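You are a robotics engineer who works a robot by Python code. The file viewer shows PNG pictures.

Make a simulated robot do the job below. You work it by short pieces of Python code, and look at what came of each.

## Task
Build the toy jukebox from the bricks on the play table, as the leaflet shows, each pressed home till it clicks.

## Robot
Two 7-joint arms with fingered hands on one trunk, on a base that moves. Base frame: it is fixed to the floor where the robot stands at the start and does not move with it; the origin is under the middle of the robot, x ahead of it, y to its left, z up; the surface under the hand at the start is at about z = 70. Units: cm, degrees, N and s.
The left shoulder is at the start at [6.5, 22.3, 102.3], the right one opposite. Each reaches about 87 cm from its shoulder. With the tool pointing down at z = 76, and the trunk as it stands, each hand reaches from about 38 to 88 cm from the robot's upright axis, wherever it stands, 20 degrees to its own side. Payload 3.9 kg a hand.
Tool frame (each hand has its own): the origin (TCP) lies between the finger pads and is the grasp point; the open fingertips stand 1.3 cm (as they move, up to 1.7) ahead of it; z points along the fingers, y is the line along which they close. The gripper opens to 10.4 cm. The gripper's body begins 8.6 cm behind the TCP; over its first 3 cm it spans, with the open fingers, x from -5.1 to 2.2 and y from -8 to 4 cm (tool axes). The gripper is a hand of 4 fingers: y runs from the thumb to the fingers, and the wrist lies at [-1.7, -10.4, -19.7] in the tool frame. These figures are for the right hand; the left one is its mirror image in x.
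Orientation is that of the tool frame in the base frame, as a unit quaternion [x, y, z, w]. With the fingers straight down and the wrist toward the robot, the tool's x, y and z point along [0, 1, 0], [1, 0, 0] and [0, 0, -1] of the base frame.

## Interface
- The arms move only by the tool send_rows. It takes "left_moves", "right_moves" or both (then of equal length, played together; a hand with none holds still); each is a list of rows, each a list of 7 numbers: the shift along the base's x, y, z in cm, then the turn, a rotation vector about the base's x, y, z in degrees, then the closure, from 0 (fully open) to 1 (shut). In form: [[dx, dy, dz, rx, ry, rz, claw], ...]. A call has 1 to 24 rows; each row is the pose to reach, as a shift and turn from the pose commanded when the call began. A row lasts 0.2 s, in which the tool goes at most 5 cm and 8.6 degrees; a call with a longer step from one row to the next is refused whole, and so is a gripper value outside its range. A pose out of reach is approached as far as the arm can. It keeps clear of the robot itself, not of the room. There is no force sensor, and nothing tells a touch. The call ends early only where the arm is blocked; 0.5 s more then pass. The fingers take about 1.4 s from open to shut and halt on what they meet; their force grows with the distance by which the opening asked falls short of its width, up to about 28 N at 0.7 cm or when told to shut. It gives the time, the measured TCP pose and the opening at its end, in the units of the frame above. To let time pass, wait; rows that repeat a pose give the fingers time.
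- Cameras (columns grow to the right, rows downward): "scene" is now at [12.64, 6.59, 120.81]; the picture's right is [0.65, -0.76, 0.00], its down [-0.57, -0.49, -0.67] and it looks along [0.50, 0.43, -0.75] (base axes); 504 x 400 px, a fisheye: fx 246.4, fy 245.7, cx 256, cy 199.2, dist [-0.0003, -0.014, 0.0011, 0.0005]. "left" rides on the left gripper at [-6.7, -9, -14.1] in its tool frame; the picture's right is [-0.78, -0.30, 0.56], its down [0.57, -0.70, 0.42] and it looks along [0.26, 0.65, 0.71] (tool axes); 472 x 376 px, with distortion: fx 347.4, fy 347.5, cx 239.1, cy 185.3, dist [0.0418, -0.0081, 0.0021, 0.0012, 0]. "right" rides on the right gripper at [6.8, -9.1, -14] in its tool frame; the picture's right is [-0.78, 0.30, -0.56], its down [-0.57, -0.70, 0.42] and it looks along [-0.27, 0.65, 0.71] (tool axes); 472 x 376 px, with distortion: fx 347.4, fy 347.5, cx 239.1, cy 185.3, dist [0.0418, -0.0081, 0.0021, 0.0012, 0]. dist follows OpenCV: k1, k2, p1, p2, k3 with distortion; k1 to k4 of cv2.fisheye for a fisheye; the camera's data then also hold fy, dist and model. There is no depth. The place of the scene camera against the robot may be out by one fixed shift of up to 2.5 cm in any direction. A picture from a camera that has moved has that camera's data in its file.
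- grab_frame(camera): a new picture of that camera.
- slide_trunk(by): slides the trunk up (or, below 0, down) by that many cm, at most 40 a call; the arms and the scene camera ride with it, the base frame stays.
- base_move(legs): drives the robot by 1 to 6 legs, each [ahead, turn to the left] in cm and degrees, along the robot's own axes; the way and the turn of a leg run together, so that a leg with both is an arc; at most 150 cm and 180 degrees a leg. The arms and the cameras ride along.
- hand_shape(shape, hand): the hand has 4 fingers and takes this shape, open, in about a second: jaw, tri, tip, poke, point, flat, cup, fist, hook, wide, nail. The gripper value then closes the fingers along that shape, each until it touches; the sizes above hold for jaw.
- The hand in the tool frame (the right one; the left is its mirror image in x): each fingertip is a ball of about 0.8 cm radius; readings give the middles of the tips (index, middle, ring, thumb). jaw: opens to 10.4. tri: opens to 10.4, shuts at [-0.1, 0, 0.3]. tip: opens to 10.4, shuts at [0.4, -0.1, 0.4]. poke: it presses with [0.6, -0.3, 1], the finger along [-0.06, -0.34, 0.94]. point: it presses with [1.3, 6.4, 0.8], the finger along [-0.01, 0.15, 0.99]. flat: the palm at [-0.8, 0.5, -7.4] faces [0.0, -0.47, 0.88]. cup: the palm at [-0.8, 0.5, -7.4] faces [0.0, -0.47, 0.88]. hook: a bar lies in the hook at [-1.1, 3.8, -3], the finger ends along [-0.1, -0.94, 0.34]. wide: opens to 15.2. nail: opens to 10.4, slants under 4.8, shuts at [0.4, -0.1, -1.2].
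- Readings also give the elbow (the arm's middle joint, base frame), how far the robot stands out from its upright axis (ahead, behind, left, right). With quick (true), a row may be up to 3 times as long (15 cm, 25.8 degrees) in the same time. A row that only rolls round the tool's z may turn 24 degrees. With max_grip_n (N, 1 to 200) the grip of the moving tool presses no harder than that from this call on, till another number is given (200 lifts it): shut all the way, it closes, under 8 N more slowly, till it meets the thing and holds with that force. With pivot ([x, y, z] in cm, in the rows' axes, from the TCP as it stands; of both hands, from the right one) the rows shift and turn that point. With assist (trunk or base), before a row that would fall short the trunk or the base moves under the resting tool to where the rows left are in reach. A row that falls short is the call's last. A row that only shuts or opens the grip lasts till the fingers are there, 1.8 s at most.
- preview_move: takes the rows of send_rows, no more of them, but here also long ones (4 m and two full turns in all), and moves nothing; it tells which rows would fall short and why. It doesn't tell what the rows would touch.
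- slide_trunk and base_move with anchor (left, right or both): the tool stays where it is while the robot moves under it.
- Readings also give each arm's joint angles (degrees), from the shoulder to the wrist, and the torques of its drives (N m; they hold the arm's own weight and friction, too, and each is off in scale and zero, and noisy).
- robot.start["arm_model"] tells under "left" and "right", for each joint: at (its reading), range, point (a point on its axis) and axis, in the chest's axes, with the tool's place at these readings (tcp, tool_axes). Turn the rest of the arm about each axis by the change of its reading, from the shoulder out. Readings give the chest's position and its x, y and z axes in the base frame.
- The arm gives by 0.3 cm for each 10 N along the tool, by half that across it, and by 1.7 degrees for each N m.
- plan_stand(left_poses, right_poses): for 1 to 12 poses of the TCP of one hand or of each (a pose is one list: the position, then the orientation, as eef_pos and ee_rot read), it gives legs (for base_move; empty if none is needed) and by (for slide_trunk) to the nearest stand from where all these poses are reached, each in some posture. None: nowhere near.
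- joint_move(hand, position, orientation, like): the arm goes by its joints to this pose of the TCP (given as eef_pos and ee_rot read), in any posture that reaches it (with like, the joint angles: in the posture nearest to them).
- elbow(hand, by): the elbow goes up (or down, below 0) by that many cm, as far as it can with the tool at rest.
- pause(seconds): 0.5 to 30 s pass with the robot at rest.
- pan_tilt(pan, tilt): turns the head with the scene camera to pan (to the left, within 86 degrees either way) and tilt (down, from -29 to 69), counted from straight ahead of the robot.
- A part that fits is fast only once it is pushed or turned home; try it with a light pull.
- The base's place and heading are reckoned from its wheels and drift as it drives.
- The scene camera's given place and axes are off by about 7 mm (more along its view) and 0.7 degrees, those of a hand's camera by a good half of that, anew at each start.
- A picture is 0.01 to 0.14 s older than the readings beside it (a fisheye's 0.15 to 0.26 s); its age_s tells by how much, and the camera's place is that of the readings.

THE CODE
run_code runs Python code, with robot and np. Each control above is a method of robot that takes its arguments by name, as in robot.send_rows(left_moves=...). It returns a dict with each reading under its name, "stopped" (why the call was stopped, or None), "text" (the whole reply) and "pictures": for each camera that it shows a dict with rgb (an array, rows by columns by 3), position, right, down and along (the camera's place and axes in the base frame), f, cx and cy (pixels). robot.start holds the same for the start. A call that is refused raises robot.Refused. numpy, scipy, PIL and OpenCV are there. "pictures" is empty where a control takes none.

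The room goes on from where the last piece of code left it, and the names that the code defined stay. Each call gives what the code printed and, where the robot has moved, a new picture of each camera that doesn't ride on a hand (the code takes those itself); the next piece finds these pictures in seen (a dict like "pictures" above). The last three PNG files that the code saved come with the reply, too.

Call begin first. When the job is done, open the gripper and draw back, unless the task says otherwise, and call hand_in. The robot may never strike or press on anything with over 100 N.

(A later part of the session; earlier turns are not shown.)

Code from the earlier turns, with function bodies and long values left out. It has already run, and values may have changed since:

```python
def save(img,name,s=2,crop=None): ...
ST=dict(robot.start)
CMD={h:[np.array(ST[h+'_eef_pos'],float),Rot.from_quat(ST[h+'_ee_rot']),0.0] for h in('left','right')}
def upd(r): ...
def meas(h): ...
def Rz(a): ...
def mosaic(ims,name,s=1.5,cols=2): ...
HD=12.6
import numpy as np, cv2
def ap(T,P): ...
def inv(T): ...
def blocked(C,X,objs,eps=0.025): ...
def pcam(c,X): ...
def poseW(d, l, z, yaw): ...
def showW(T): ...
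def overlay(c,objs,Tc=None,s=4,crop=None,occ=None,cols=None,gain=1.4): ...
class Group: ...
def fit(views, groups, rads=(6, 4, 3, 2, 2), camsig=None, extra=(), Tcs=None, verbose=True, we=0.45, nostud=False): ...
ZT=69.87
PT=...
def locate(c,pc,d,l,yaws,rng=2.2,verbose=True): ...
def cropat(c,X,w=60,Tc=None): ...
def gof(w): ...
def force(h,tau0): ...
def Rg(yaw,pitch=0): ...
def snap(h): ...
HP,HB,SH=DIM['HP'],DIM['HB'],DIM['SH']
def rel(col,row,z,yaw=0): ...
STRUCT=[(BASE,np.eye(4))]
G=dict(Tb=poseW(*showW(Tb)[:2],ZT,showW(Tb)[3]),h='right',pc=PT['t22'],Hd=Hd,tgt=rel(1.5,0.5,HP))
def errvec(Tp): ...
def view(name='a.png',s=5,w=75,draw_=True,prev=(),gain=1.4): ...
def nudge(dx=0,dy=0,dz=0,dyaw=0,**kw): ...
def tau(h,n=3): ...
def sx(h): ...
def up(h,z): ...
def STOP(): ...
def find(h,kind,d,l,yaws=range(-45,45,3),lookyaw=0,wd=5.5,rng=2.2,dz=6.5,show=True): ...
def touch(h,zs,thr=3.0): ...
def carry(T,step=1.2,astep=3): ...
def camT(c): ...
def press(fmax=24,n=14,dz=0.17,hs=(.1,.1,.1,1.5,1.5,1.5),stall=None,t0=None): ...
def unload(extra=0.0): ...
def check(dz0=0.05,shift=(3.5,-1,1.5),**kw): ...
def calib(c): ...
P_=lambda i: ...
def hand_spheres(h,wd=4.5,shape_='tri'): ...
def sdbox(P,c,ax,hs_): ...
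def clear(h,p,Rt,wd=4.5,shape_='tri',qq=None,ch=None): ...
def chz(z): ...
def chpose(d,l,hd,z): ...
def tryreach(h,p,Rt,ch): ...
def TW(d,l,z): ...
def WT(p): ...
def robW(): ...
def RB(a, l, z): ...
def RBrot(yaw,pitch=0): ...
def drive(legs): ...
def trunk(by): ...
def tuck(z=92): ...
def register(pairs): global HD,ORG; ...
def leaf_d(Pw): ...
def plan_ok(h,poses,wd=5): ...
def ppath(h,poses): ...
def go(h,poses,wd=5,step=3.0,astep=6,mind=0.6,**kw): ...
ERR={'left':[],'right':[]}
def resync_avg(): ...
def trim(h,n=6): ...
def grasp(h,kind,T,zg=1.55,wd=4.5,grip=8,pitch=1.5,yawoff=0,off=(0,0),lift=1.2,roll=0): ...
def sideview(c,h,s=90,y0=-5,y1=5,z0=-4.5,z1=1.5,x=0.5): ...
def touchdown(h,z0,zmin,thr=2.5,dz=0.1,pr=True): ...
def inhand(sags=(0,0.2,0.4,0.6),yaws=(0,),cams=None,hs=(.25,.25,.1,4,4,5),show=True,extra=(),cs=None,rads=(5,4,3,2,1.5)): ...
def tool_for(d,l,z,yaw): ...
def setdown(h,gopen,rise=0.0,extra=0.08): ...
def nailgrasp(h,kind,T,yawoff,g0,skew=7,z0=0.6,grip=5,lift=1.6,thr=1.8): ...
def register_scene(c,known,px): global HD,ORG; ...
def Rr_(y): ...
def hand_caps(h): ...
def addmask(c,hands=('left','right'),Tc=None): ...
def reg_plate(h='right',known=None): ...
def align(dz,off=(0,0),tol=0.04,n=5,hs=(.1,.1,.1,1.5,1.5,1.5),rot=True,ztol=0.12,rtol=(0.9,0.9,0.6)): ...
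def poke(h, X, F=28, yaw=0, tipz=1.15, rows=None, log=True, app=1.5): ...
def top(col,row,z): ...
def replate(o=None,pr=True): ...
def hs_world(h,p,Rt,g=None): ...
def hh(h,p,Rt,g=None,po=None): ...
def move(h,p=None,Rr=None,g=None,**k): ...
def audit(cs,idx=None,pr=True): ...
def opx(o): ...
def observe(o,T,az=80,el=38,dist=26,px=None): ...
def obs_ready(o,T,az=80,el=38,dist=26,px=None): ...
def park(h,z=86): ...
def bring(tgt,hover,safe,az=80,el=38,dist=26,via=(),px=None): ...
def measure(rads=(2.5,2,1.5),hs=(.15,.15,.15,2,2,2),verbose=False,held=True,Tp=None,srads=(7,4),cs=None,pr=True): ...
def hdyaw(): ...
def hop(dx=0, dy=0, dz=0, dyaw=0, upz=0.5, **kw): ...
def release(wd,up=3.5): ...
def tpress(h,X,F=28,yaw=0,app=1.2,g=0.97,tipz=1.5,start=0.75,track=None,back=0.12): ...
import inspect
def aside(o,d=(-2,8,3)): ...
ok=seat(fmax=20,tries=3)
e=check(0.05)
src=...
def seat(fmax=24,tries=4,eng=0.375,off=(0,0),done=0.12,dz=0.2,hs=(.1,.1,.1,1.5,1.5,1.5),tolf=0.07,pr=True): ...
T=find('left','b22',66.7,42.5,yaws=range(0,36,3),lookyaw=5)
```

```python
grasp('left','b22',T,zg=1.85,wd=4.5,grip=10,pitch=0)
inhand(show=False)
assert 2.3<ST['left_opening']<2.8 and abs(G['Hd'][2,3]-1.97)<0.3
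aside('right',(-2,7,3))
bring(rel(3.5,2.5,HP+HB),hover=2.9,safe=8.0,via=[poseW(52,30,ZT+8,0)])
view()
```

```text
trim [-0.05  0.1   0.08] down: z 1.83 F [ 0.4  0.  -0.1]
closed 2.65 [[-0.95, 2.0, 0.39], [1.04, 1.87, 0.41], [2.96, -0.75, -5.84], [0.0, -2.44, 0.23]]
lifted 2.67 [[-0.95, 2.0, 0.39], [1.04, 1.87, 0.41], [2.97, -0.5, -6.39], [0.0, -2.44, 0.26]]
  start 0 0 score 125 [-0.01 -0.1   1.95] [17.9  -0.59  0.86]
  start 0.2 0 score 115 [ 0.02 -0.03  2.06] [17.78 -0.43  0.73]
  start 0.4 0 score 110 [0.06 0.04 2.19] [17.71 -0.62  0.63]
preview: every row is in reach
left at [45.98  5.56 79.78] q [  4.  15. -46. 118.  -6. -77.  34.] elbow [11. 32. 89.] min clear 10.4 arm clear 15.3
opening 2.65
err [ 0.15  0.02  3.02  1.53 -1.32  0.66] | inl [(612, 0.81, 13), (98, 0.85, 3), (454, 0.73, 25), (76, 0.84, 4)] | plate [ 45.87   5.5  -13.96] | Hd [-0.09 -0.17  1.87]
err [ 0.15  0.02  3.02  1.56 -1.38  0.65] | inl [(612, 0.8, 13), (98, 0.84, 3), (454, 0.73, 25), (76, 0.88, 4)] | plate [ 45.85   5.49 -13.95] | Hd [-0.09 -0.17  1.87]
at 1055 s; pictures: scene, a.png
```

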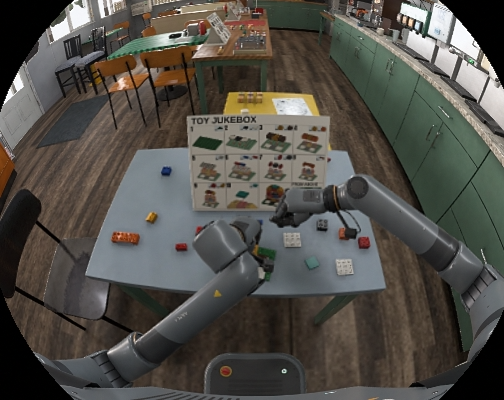

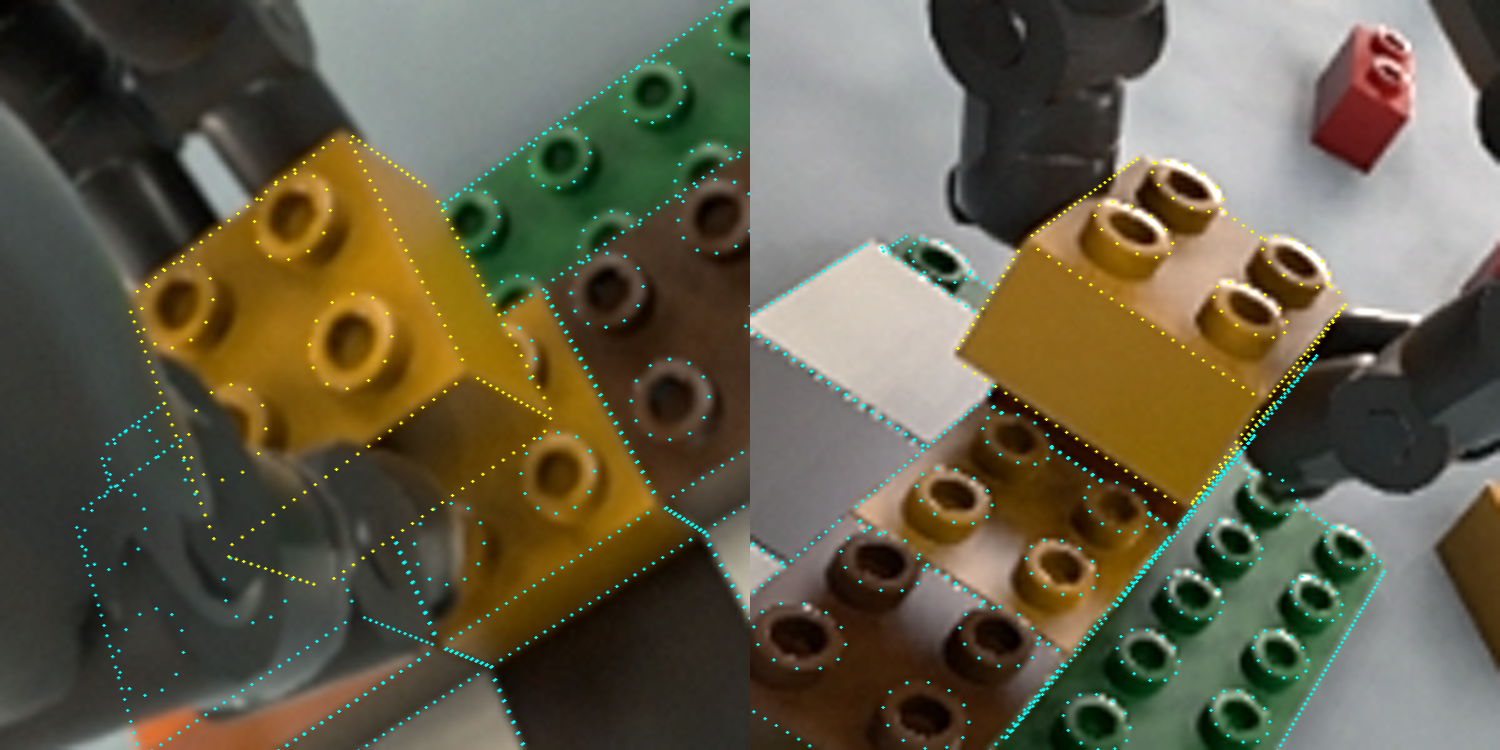

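```python
align(2.3,off=(0.13,0.0),tol=0.06)
align(0.85,off=(0.07,0.0),tol=0.05)
align(0.6,off=(0.02,0.0),tol=0.035)
ok=seat(fmax=20,tries=3)
e=errvec(G['Tp']);print(ok,e)
if e[2]<0.33 and np.abs(e[:2]).max()<0.1:
    release(4.5,up=3.8)
    tpress('left',top(3.5,2.5,HP+2*HB),F=26,start=1.0)
    e=check(0.05)
else: view()
```

```text
err [ 0.2   0.03  2.3   0.6  -0.43  0.18] | inl [(570, 0.77, 13), (103, 0.83, 3), (401, 0.67, 20), (76, 0.88, 4)] | plate [ 45.87   5.52 -13.92] | Hd [-0.09 -0.17  1.85]
err [ 0.07  0.04  2.28  0.17 -0.38 -0.79] | inl [(571, 0.79, 13), (107, 0.8, 3), (402, 0.65, 20), (76, 0.91, 4)] | plate [ 45.82   5.49 -13.91] | Hd [-0.05 -0.14  1.87]
err [ 0.06  0.08  0.91 -0.08 -0.31 -0.4 ] | inl [(522, 0.72, 13), (104, 0.81, 3), (378, 0.68, 18), (75, 0.83, 4)] | plate [ 45.89   5.49 -13.93] | Hd [-0.04 -0.14  1.87]
err [ 0.09 -0.01  0.91 -0.06 -0.32 -0.38] | inl [(499, 0.73, 13), (107, 0.84, 3), (373, 0.72, 18), (78, 0.73, 4)] | plate [ 45.85   5.52 -13.92] | Hd [-0.04 -0.14  1.87]
err [ 0.08  0.01  0.6  -0.05 -0.56 -0.38] | inl [(517, 0.7, 13), (106, 0.74, 3), (369, 0.67, 17), (77, 0.73, 4)] | plate [ 45.9    5.49 -13.93] | Hd [-0.05 -0.14  1.87]
err [ 0.13  0.02  0.62 -0.08 -0.5   0.64] | inl [(507, 0.74, 13), (107, 0.82, 3), (365, 0.66, 17), (76, 0.72, 4)] | plate [ 45.9    5.49 -13.92] | Hd [-0.09 -0.12  1.87]
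err [ 0.02  0.01  0.61 -0.02 -0.28  0.09] | inl [(500, 0.74, 13), (94, 0.87, 3), (370, 0.69, 18), (78, 0.82, 4)] | plate [ 45.8    5.5  -13.89] | Hd [-0.07 -0.12  1.88]
try 0 touch [-0.03  0.01  0.3  -0.11 -0.16  0.24] F [ 1.2 -1.2 -5.3] ENGAGED
    0.28@7 0.27@9 0.08@9 -0.01@11 -0.02@13 | last F [  2.8  -0.9 -13.3] err [-0.01  0.01 -0.02  0.15 -0.68 -0.05] Hd [-0.06 -0.18  1.69] op 2.83
True [-0.01  0.01 -0.02  0.15 -0.68 -0.05]
tpress [0.  0.  4.5] 0.77@0 0.44@0 0.28@2 0.28@5 0.25@9 0.26@12 0.19@17 -0.11@17 -0.12@21 -0.12@25 -0.14@29 F [  3.3  -1.4 -28.5]
err [ 0.02 -0.02  0.01 -0.28 -0.97 -0.46] | inl [(646, 0.71, 0), (92, 0.74, 0), (211, 0.65, 15), (41, 0.68, 2)] | plate [ 45.62   5.63 -14.2 ] | Hd [-0.06 -0.18  1.69]
at 1084 s; pictures: scene, a.png
```

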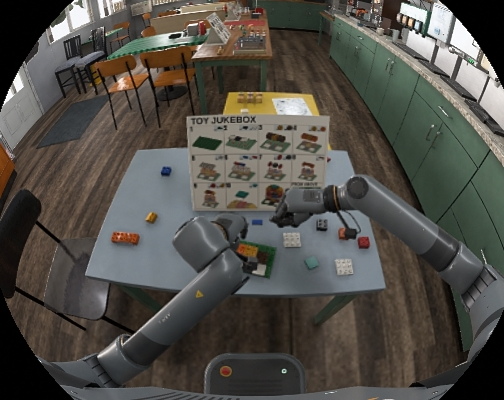

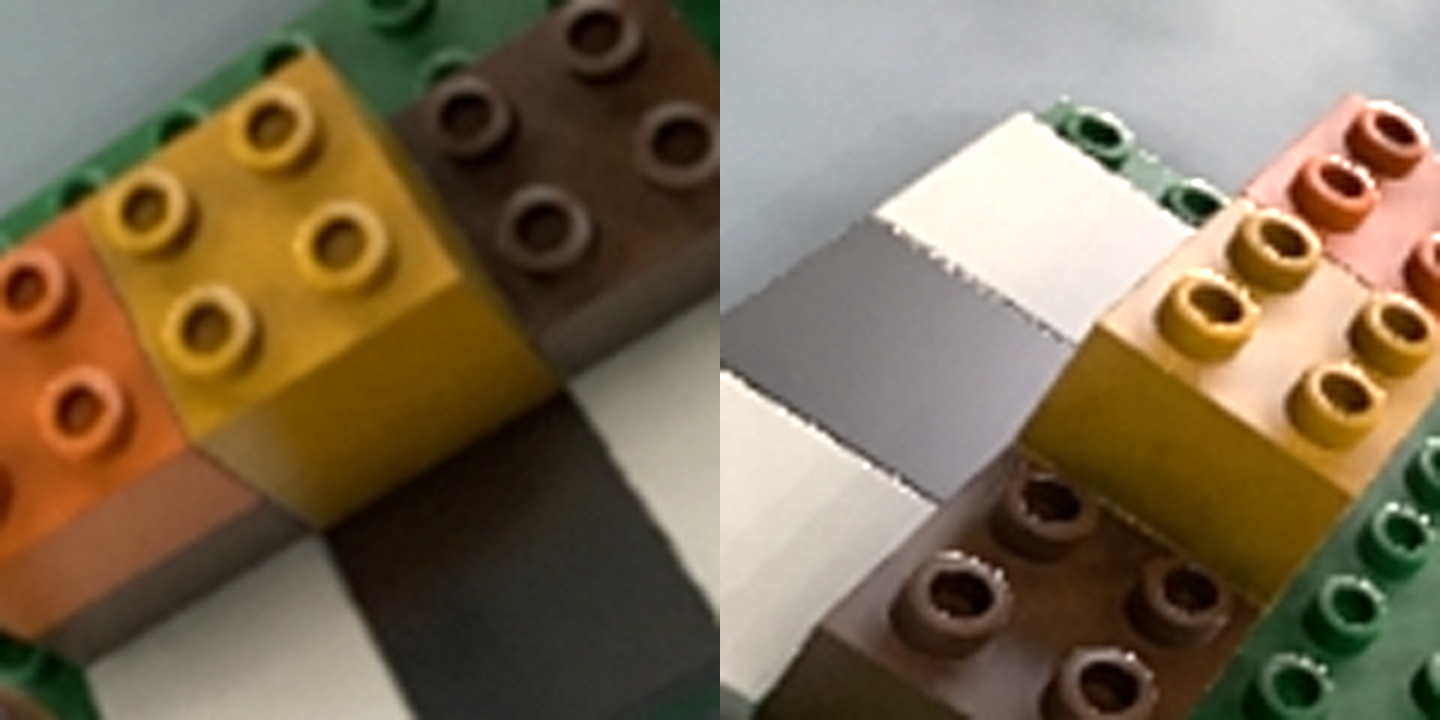

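```python
STRUCT.append((PT['b22'],rel(3.5,2.5,HP+HB)))
cs=[snap('left'),snap('right')]
mosaic([overlay(c,[(pc,G['Tb']@T) for pc,T in STRUCT],s=2,cols=[(0,255,255)]*len(STRUCT)) for c in cs],'a.png',1,2)
```

```text
at 1084 s; pictures: a.png
```

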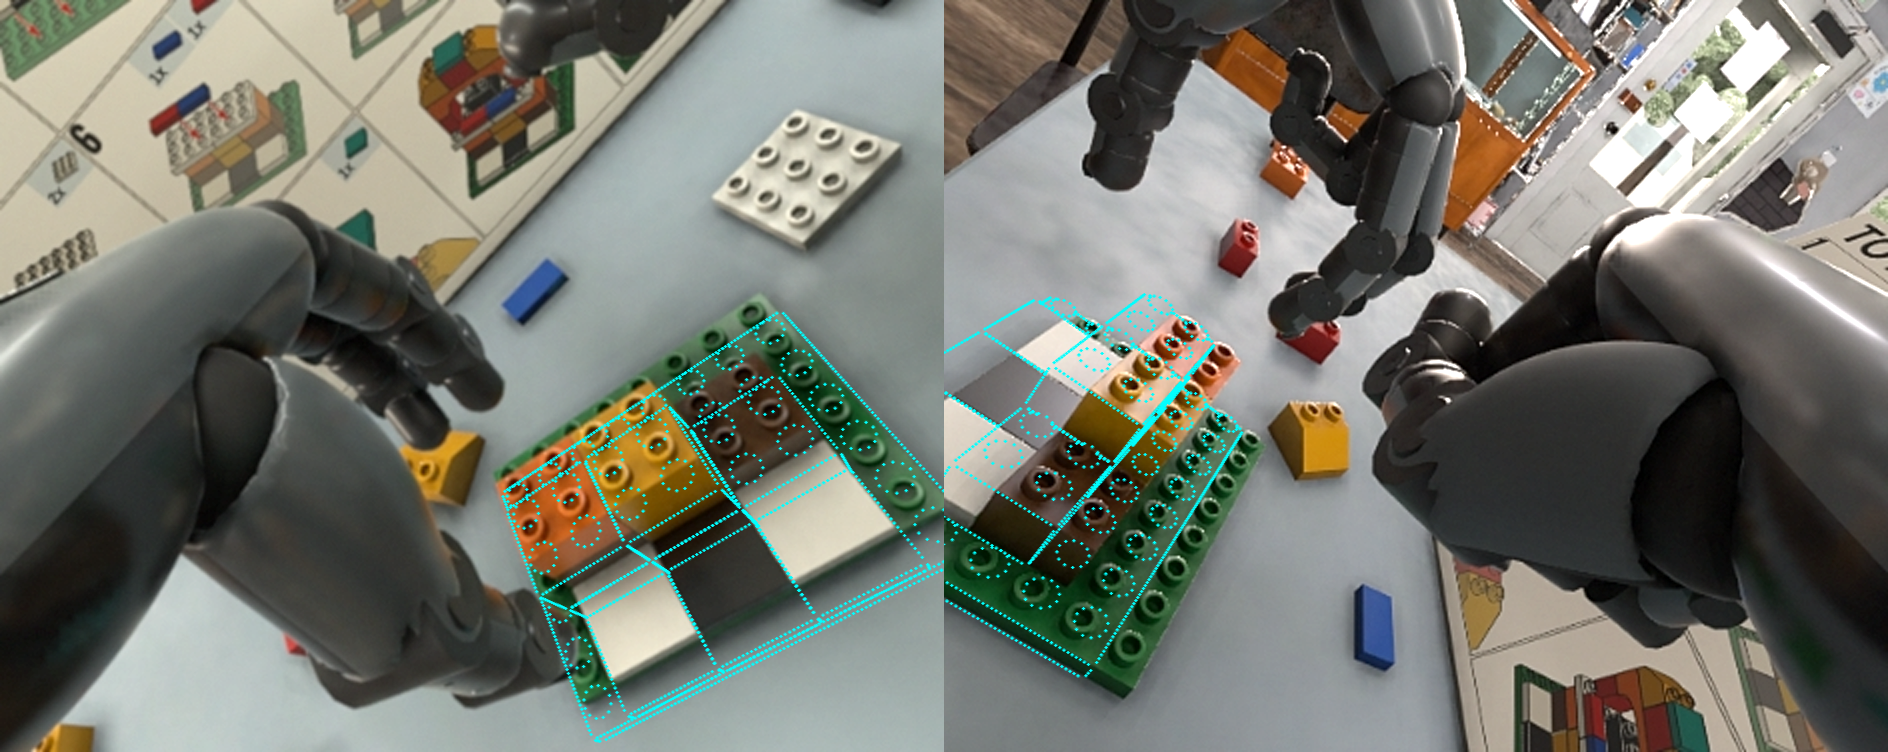

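```python
def gradbank(c):
    I=cv2.GaussianBlur(c['rgb'].astype(np.float32),(0,0),1.0);gx=cv2.Sobel(I,-1,1,0)/8;gy=cv2.Sobel(I,-1,0,1)/8;B=[]
    for a in np.arange(12)*np.pi/12:
        ga=np.linalg.norm(gx*np.cos(a)+gy*np.sin(a),axis=2);gb=np.linalg.norm(-gx*np.sin(a)+gy*np.cos(a),axis=2);m=np.sqrt(np.clip(ga-gb,0,15))
        if c.get('mask') is not None: m[c['mask']]=0.8
        B.append(cv2.GaussianBlur(m,(0,0),1.2))
    return np.array(B)
def research(cs,rng=2.4,dy=4,items=None):
    items=items or STRUCT;w=showW(G['Tb']);g=np.arange(-rng,rng+.01,0.1);dd,ll=[a.ravel() for a in np.meshgrid(g,g)];sh=Rz(HD).apply(np.c_[dd,ll,0*dd]);best=[]
    Bs=[gradbank(c) for c in cs]
    for yaw in w[3]+np.arange(-dy,dy+.1,1):
        Tb=poseW(w[0],w[1],ZT,yaw);objs=[(pc,Tb@T) for pc,T in items];S=0
        for c,B in zip(cs,Bs):
            Tc=camT(c);Ti=inv(Tc);C=Tc[:3,3];H,W=B.shape[1:];Xs=[];ks=[]
            for pc,T in objs:
                E=pc.E[::5];X=ap(T,E[:,:3]);v=C-X;R=T[:3,:3]
                vis=np.maximum((E[:,6:9]@R.T*v).sum(1),(E[:,9:12]@R.T*v).sum(1))>0;vis&=~blocked(C,X,objs);X=X[vis];E=E[vis]
                if len(X)==0: continue
                t=pcam(c,ap(Ti,X+0.02*E[:,3:6]@R.T))-pcam(c,ap(Ti,X));Xs.append(X);ks.append(np.round(np.arctan2(t[:,0],-t[:,1])/np.pi*12).astype(int)%12)
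            X=np.vstack(Xs);k=np.concatenate(ks)
            u=np.round(pcam(c,ap(Ti,(X[None]+sh[:,None]).reshape(-1,3)))).astype(int).reshape(len(sh),-1,2)
            ins=(u[...,0]>=0)&(u[...,0]<W)&(u[...,1]>=0)&(u[...,1]<H)
            S=S+np.where(ins,B[k[None],np.clip(u[...,1],0,H-1),np.clip(u[...,0],0,W-1)],0.8).mean(1)
        i=S.argmax();best.append((S[i],w[0]+dd[i],w[1]+ll[i],yaw))
    s,d,l,y=max(best);gr=Group(items,poseW(d,l,ZT,y),[.5,.5,0,0,0,2]);r=fit(cs,[gr],rads=(5,4,3,2),camsig=[.08,.08,.08,.2,.2,.2],verbose=False);G['Tb']=gr.T
    print('plate',showW(gr.T)[[0,1,3]],'was',w[[0,1,3]],'score %.2f'%s,[(i[2],round(i[3],2),i[5]) for i in r['info']]);return r
r=research(cs)
mosaic([overlay(c,[(pc,G['Tb']@T) for pc,T in STRUCT],Tc=Tc,s=3,crop=cropat(c,G['Tb'][:3,3]+[0,0,2],130,Tc),cols=[(0,255,255)]*len(STRUCT)) for c,Tc in zip(cs,r['Tc'])],'a.png',1,2)
audit(cs);
```

```text
plate [ 46.82   5.32 -13.96] was [ 45.62   5.63 -14.2 ] score 4.77 [(1044, 0.84, 21), (602, 0.79, 31)]
1 tile [-0.02  0.   -0.   -0.   -0.59  0.23] [(112, 0), (60, 0)]
2 tile [-0.03  0.    0.01  0.38  1.15  0.04] [(88, 0), (64, 0)]
3 tile [ 0.    0.    0.01 -0.17 -0.35  0.18] [(116, 0), (33, 0)]
4 brick [ 0.01  0.01  0.06 -0.06  0.23 -0.04] [(41, 0), (0, 0)]
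5 brick [-0.01  0.02 -0.02 -0.05  0.27 -0.08] [(29, 0), (27, 0)]
6 brick [ 0.01 -0.01 -0.01 -0.13 -0.07  0.09] [(102, 4), (122, 4)]
7 brick [-0.03  0.04 -0.02  0.66  0.24 -0.12] [(136, 4), (41, 4)]
8 brick [ 0.03 -0.01  0.    0.14 -0.94 -0.12] [(113, 4), (79, 4)]
at 1084 s; pictures: a.png
```

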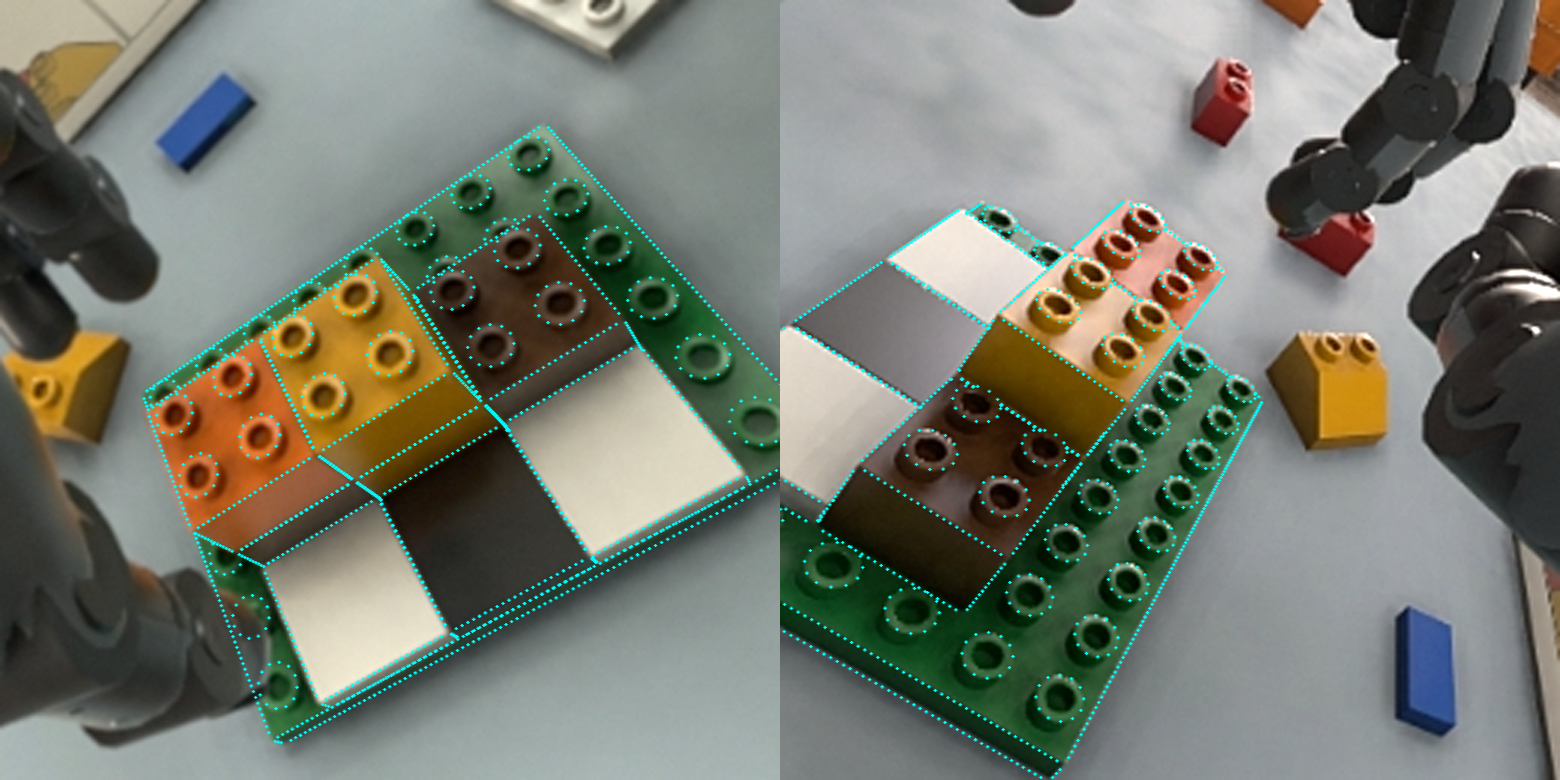

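```python
aside('right',(-2,6,3))
h='left';w=showW(G['Tb']);pc_=ap(G['Tb'],top(3.5,2.5,HP+HB));Rt=Rg(w[3],0)
move(h,pc_+[0,0,5.2],Rt,g=gof(4.8),quiet=True,max_grip_n=200)
move(h,pc_+[0,0,3.3],quiet=True,step=1);trim(h,3)
t0=tau(h,1)
move(h,pc_+[0,0,1.8],quiet=True,step=0.5,hold=1);print(force(h,t0))
move(h,g=1,hold=2,max_grip_n=6,quiet=True);print(ST['left_opening'],force(h,t0))
pn=CMD[h][0]+Rz(HD).apply([-0.8,-0.8,0.0])
move(h,pn,Rg(-1,0),step=0.3,astep=1.5,hold=1,quiet=True);print(force(h,t0))
move(h,g=gof(4.8),hold=1,quiet=True,max_grip_n=200)
move(h,CMD[h][0]+[0,0,4],quiet=True,step=1)
G['Tb']=poseW(w[0]-0.8,w[1]-0.8,ZT,-1)
move(h,CMD[h][0]+Rz(HD).apply([-2,4,1.5]),g=gof(6),quiet=True,hold=1)
cs=[snap('left'),snap('right')];r=research(cs,dy=6)
mosaic([overlay(c,[(pc,G['Tb']@T) for pc,T in STRUCT],Tc=Tc,s=3,crop=cropat(c,G['Tb'][:3,3]+[0,0,2],130,Tc),cols=[(0,255,255)]*len(STRUCT)) for c,Tc in zip(cs,r['Tc'])],'a.png',1,2)
```

```text
[ 0.57  0.12 -0.81]
2.79 [ 0.13  0.22 -0.02]
[-1.43  0.75  0.71]
plate [46.03  4.48 -0.44] was [46.02  4.52 -1.  ] score 5.12 [(921, 0.83, 21), (868, 0.86, 28)]
at 1095 s; pictures: scene, a.png
```

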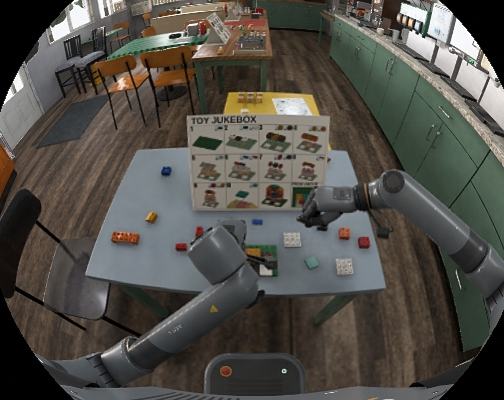

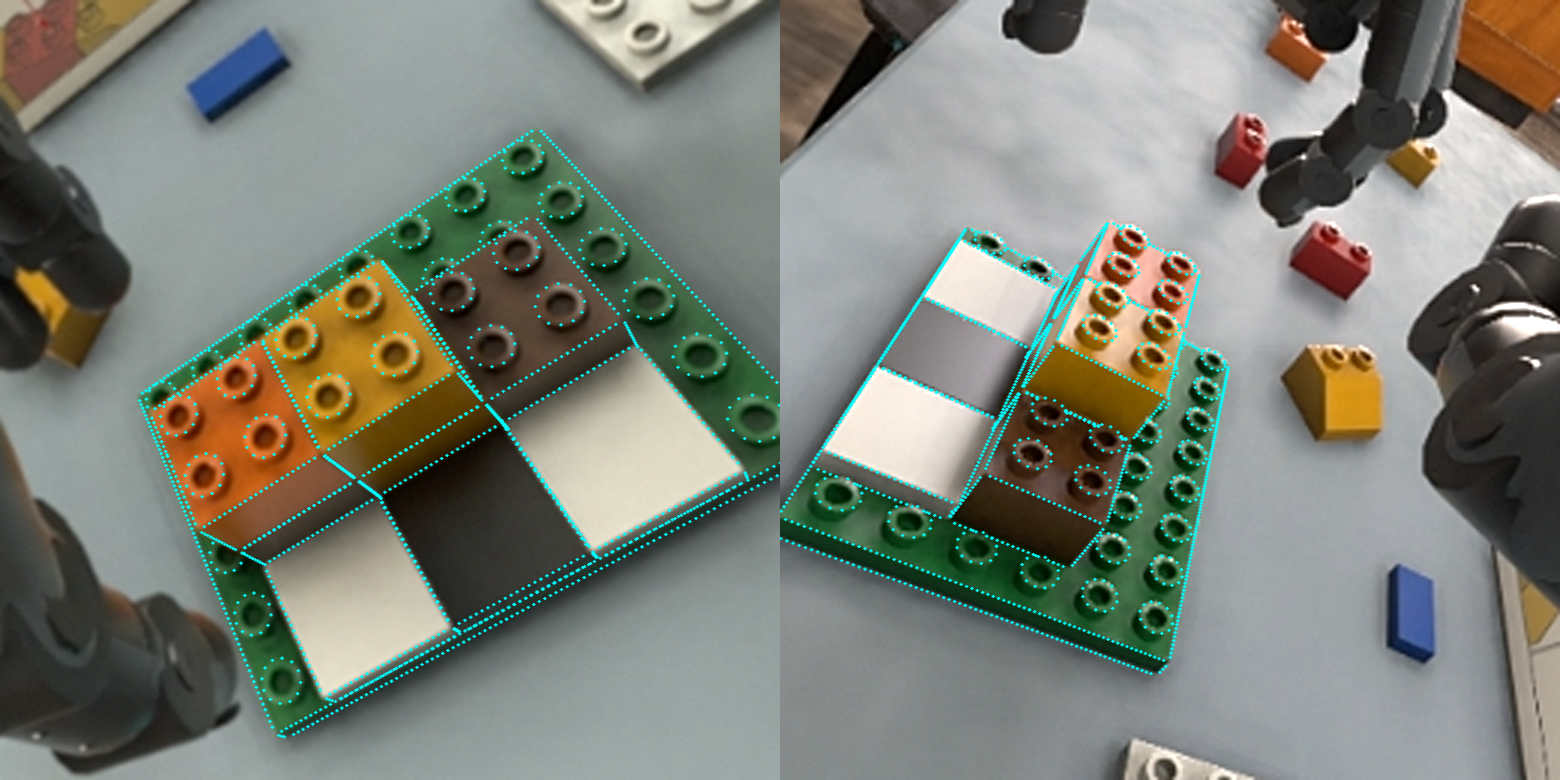

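```python
park('left');park('right')
print(ST['right_joint angles'],ST['left_joint angles'])
T=find('right','b22',54,-23.5,yaws=range(-45,45,3),lookyaw=5)
print(ST['right_joint angles'])
c=snap('right');save(overlay(c,[(PT['b22'],T)],s=2),'g.png',1)
```

```text
[-2.2, 95.2, -25.2, 131.1, 55.5, -33.2, 30.9] [-10.1, 48.2, -1.4, 130.4, 48.2, -69.6, 3.5]
  view 0 grp 0: 136 edge pts inl 0.96 med 0.25 | 4 studs med 0.13
  located [ 53.68 -23.26  69.87  -8.29] score 3.42
[3.7, 70.6, -35.0, 115.5, 30.3, -45.0, 47.7]
at 1104 s; pictures: scene, f.png, g.png
```

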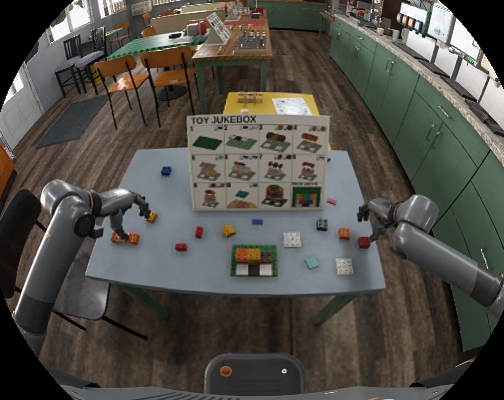

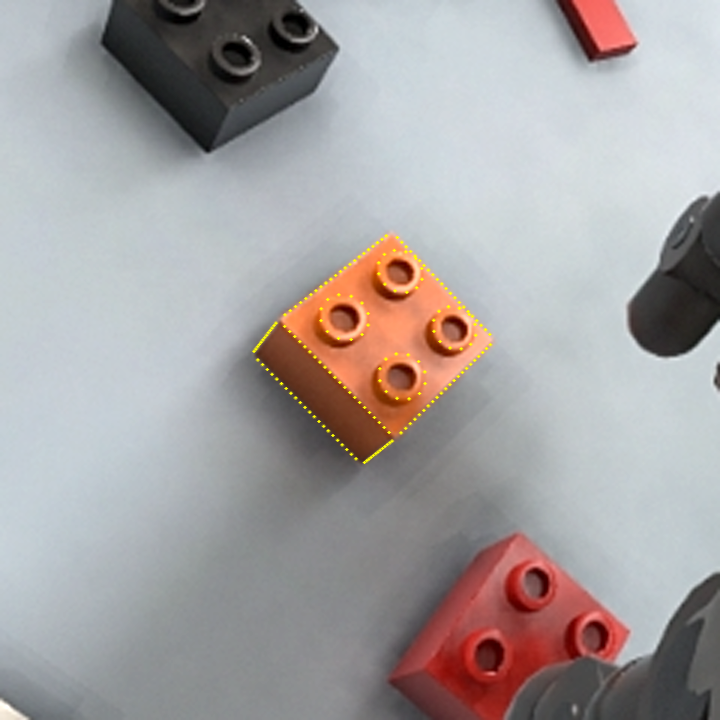

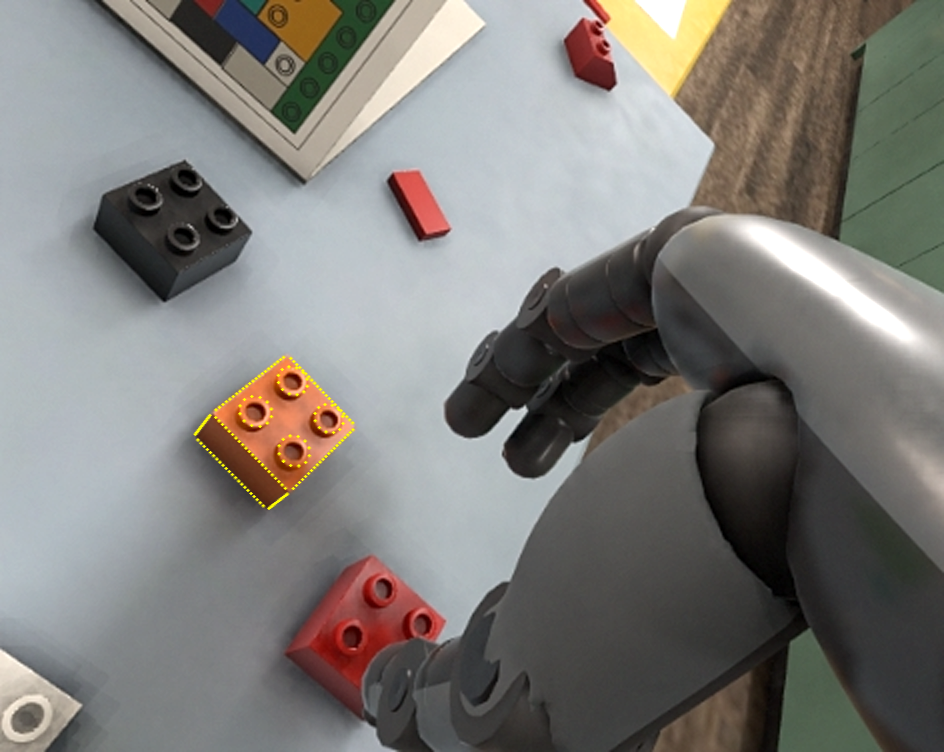

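```python
print(WT(ST['right_elbow']))
r_=upd(robot.elbow(hand='right',by=-9));print(r_['stopped'],WT(ST['right_elbow']),ST['right_joint angles'],meas('right')[0]-CMD['right'][0])
c=snap('right');w=showW(T);T=locate(c,PT['b22'],w[0],w[1],range(-14,-2,2),rng=1)
grasp('right','b22',T,zg=1.85,wd=4.5,grip=10,pitch=0)
inhand(show=False)
assert 2.3<ST['right_opening']<2.9 and abs(G['Hd'][2,3]-1.97)<0.3
bring(rel(5.5,2.5,HP+HB),hover=2.9,safe=7.0)
view()
```

```text
[ 10.67 -44.44 106.05]
None [  7.33 -38.53  96.85] [-5.0, 47.3, -15.9, 114.4, 28.1, -58.4, 25.4] [ 0.02 -0.13 -0.2 ]
  view 0 grp 0: 136 edge pts inl 0.98 med 0.25 | 4 studs med 0.16
  located [ 53.69 -23.27  69.87  -8.21] score 3.46
trim [-0.   -0.13 -0.19] down: z 1.72 F [-1.6  0.2  1.8]
closed 2.8 [[0.88, 2.02, 0.39], [-1.07, 2.14, 0.27], [-3.04, -0.6, -6.15], [0.0, -2.35, 0.22]]
lifted 2.8 [[0.88, 2.02, 0.39], [-1.07, 2.14, 0.27], [-3.02, -0.48, -6.37], [0.0, -2.35, 0.22]]
  start 0 0 score 134 [-0.04 -0.03  1.98] [-8.22 -1.12 -1.06]
  start 0.2 0 score 131 [-0.06  0.01  2.05] [-8.14 -0.94 -1.  ]
  start 0.4 0 score 125 [-0.08  0.05  2.11] [-8.06 -0.77 -0.98]
preview: every row is in reach
right at [45.96  1.35 78.91] q [  8.  18. -50. 116. -12. -85.  54.] elbow [ 13. -24.  89.] min clear 9.1 arm clear 14.8
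opening 2.6
err [-0.11 -0.06  3.09 -0.5   0.68 -0.78] | inl [(784, 0.84, 17), (110, 0.95, 3), (534, 0.82, 23), (92, 1.0, 4)] | plate [45.91  4.47 -0.47] | Hd [ 0.05 -0.12  1.9 ]
err [-0.12 -0.06  3.09 -0.5   0.73 -0.8 ] | inl [(784, 0.84, 17), (110, 0.95, 3), (534, 0.81, 23), (92, 1.0, 4)] | plate [45.9   4.48 -0.49] | Hd [ 0.05 -0.12  1.9 ]
at 1124 s; pictures: scene, a.png
```

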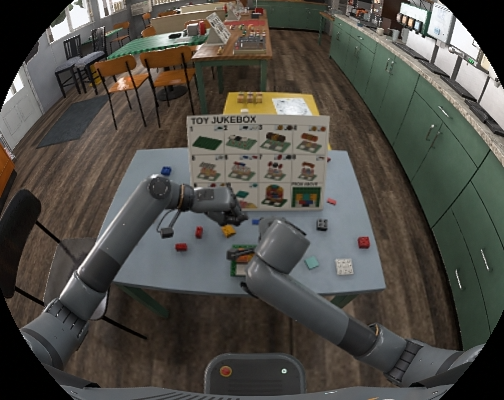

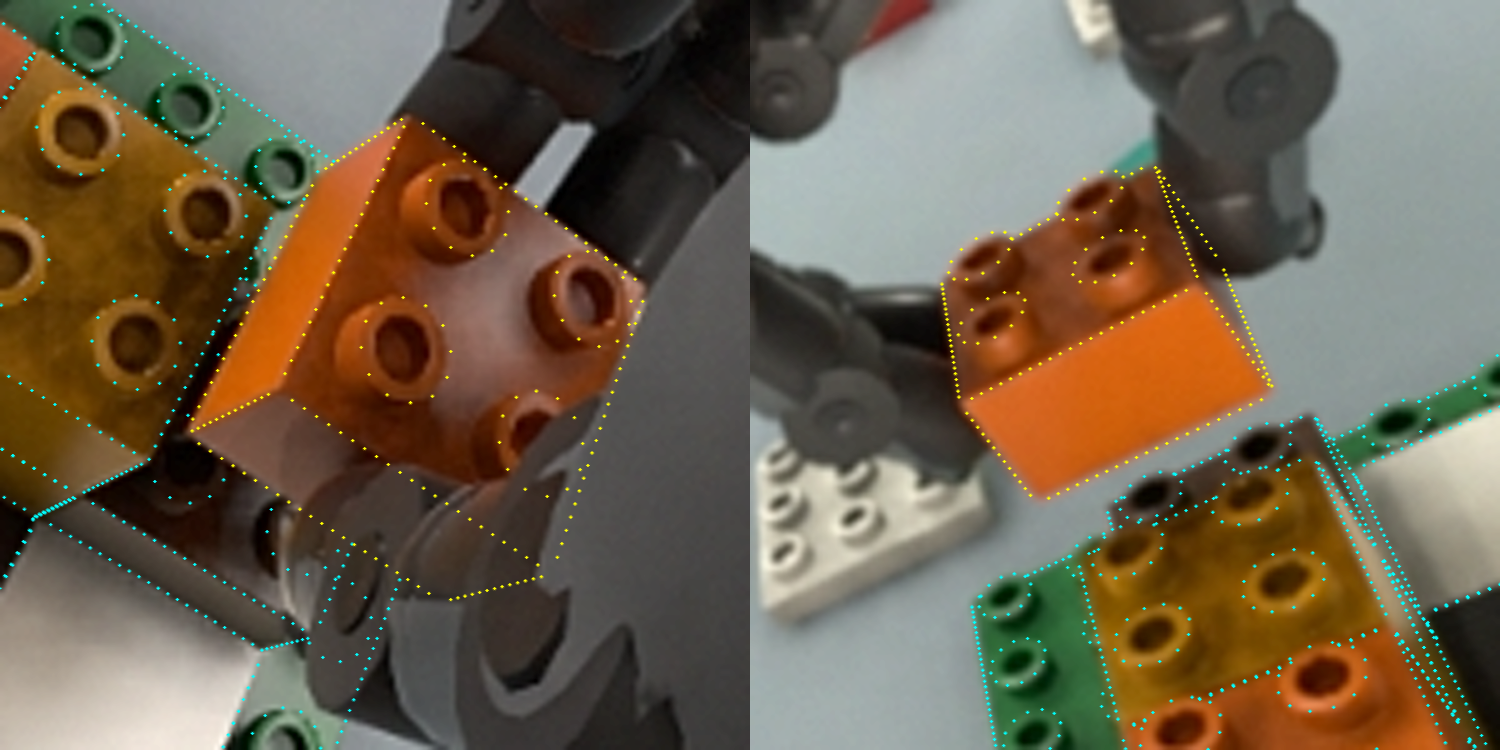

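```python
align(2.3,off=(0.13,0.0),tol=0.06)
align(0.85,off=(0.07,0.0),tol=0.05)
align(0.6,off=(0.02,0.0),tol=0.035)
ok=seat(fmax=20,tries=3)
e=errvec(G['Tp']);print(ok,e,ST['right_joint angles']);view()
```

```text
err [ 0.   -0.04  2.34 -0.58  0.8  -0.26] | inl [(807, 0.84, 15), (110, 0.92, 3), (528, 0.87, 21), (95, 1.0, 4)] | plate [45.94  4.48 -0.49] | Hd [ 0.05 -0.12  1.89]
err [ 0.16 -0.01  2.3  -0.64  0.88 -0.16] | inl [(816, 0.85, 16), (110, 0.95, 3), (524, 0.86, 21), (96, 0.99, 4)] | plate [45.94  4.51 -0.49] | Hd [ 0.05 -0.12  1.9 ]
err [ 0.16  0.04  1.   -0.68  2.07  1.2 ] | inl [(812, 0.83, 10), (90, 0.96, 3), (504, 0.84, 20), (65, 0.95, 4)] | plate [45.93  4.53 -0.54] | Hd [ 0.04 -0.14  1.89]
err [ 0.05  0.02  0.85 -0.67  0.67  1.11] | inl [(852, 0.77, 12), (89, 0.94, 3), (521, 0.84, 20), (69, 0.94, 4)] | plate [45.92  4.48 -0.49] | Hd [ 0.04 -0.13  1.89]
err [ 0.02  0.03  0.88 -0.98  0.72 -0.47] | inl [(850, 0.76, 12), (82, 0.94, 3), (517, 0.84, 20), (69, 0.96, 4)] | plate [45.93  4.49 -0.46] | Hd [ 0.07 -0.14  1.88]
err [ 0.13 -0.01  0.57 -0.15 -1.29 -0.96] | inl [(853, 0.76, 12), (84, 0.9, 3), (521, 0.85, 20), (62, 0.76, 4)] | plate [45.97  4.5  -0.45] | Hd [ 0.03 -0.13  1.9 ]
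err [ 0.1   0.03  0.65 -0.39 -0.83 -0.12] | inl [(803, 0.81, 10), (84, 0.85, 3), (521, 0.84, 20), (57, 0.84, 4)] | plate [45.89  4.48 -0.6 ] | Hd [ 0.02 -0.14  1.89]
err [ 0.06 -0.01  0.6  -0.23 -0.94 -0.39] | inl [(806, 0.76, 12), (82, 0.87, 3), (522, 0.81, 20), (56, 0.73, 4)] | plate [45.9   4.49 -0.52] | Hd [ 0.01 -0.13  1.9 ]
err [ 0.04  0.01  0.57 -0.32 -0.56 -0.72] | inl [(793, 0.8, 10), (81, 0.88, 3), (516, 0.84, 20), (58, 0.83, 4)] | plate [45.93  4.57 -0.46] | Hd [-0.01 -0.14  1.88]
try 0 touch [ 0.09  0.03  0.29  0.12 -0.36 -0.07] F [ 0.4  0.2 -3.8] ENGAGED
    0.28@7 0.22@9 -0.03@9 -0.05@11 | last F [  2.3   0.5 -11.2] err [ 0.11  0.03 -0.05  0.15 -0.65 -0.  ] Hd [-0.06 -0.18  1.76] op 2.93
True [ 0.11  0.03 -0.05  0.15 -0.65 -0.  ] [5.2, 18.4, -51.0, 109.0, -14.7, -76.5, 57.5]
at 1136 s; pictures: scene, a.png
```

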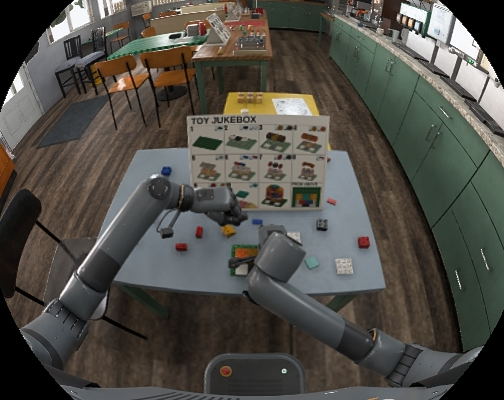

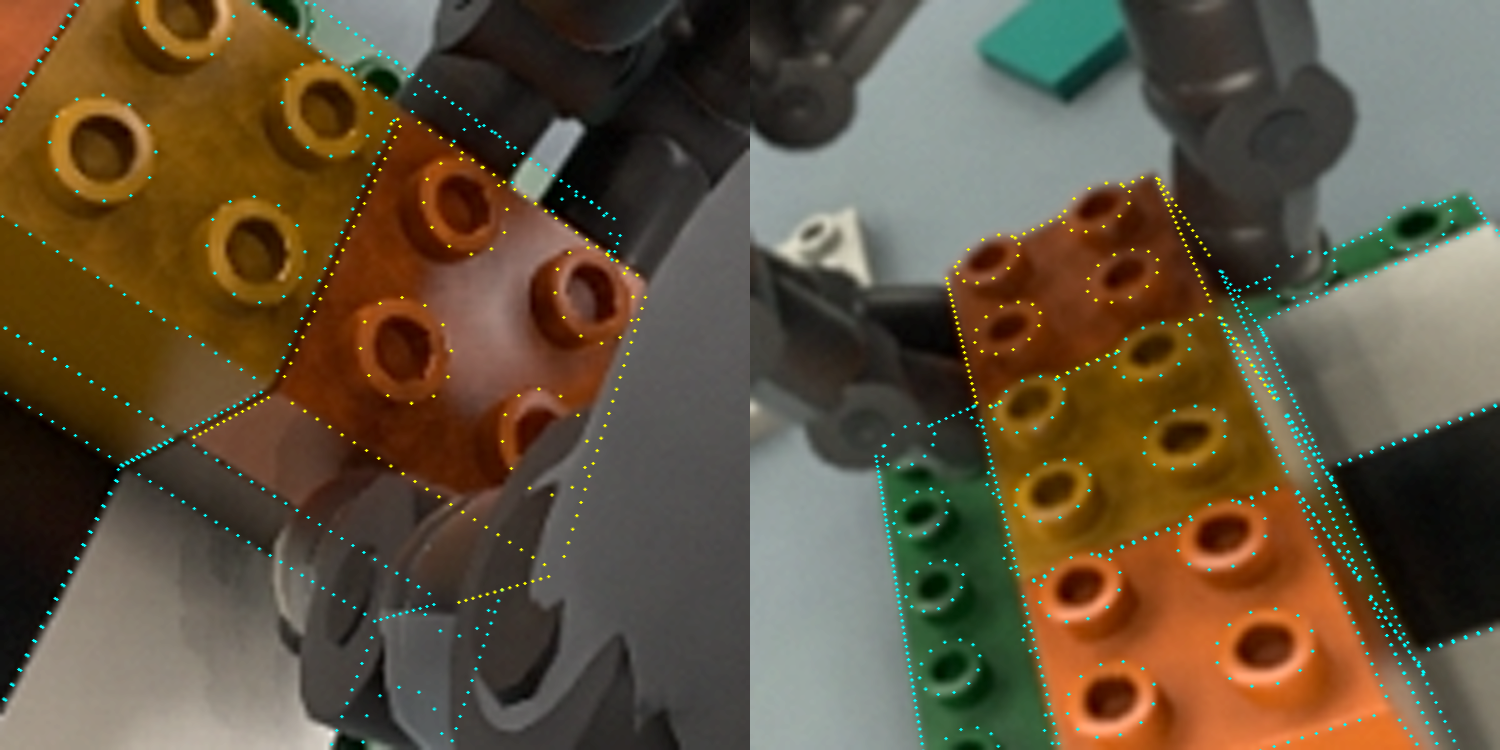

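```python
release(4.5,up=3.8)
e=check(0.05)
STRUCT.append((PT['b22'],rel(5.5,2.5,HP+HB)))
audit(G['cs'],[4,5,6,7,8,9]);
```

```text
err [ 0.01  0.02 -0.01  0.61  0.08  0.2 ] | inl [(759, 0.84, 18), (107, 0.96, 4), (508, 0.8, 21), (77, 0.86, 4)] | plate [45.86  4.56 -0.82] | Hd [-0.06 -0.18  1.76]
4 brick [ 0.01 -0.02  0.09 -0.42 -0.57 -0.22] [(27, 0), (57, 0)]
5 brick [-0.04  0.02 -0.03  0.21 -0.04  0.31] [(44, 0), (29, 0)]
6 brick [-0.   -0.02  0.13 -0.15 -0.18 -0.03] [(33, 0), (8, 0)]
7 brick [-0.01  0.02 -0.01  0.4   0.09 -0.08] [(75, 4), (119, 4)]
8 brick [ 0.   -0.01 -0.01 -0.28 -0.26 -0.2 ] [(136, 4), (76, 4)]
9 brick [ 0.01  0.02 -0.01  0.57  0.11  0.2 ] [(108, 4), (77, 4)]
at 1141 s; pictures: scene, a.png
```

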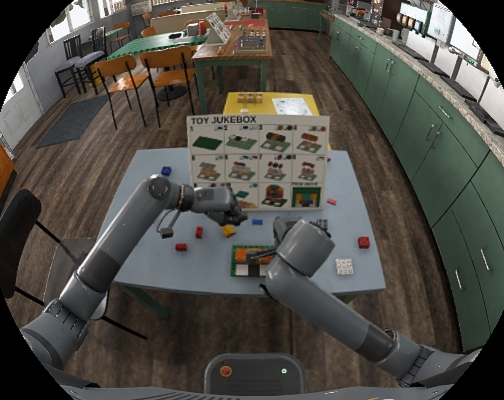

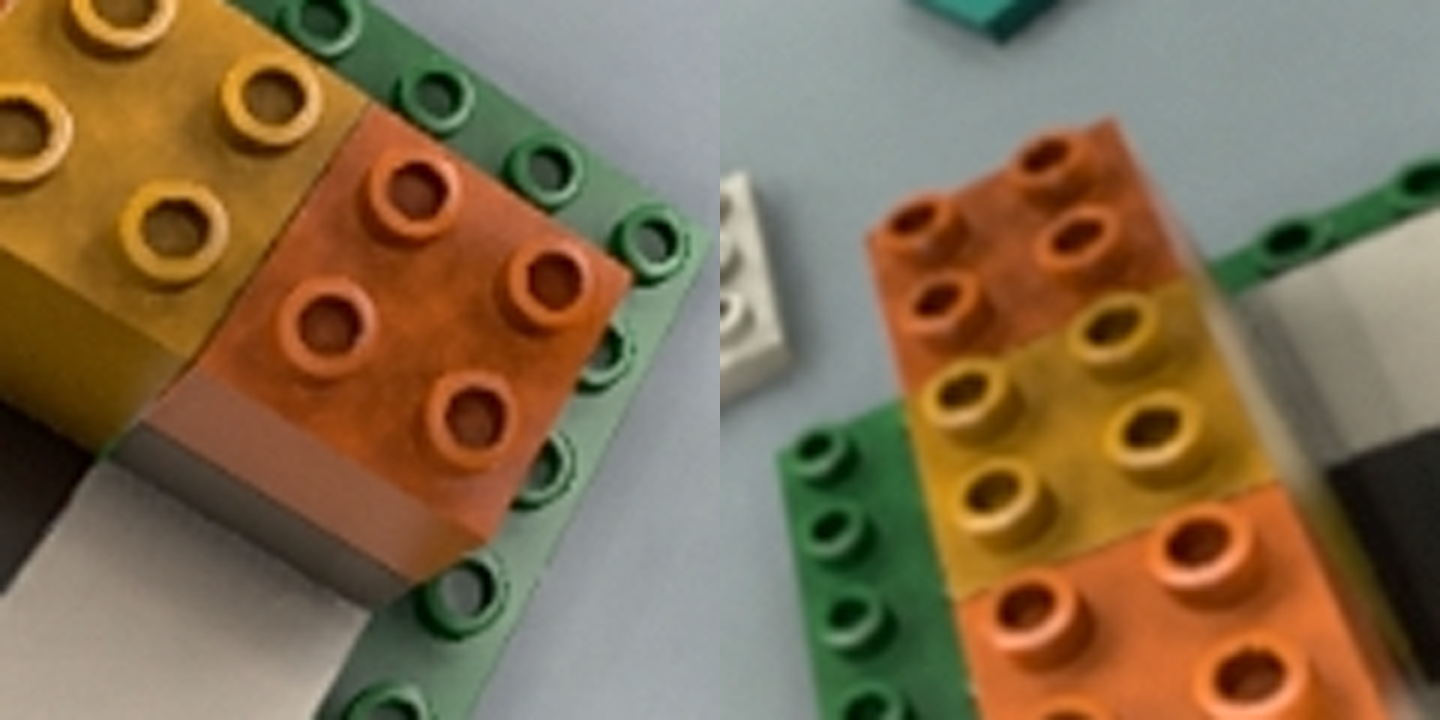

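```python
aside('left',(-2,7,3))
T=find('right','p33',52.6,-6.9,yaws=range(-12,13,2),lookyaw=0)
print(ST['right_joint angles'])
```

```text
  view 0 grp 0: 143 edge pts inl 0.90 med 0.19 | 9 studs med 0.08
  located [52.35 -6.71 69.87  0.47] score 3.31
[2.3, 30.0, -35.2, 117.8, 0.9, -74.6, 44.8]
at 1143 s; pictures: scene, f.png
```

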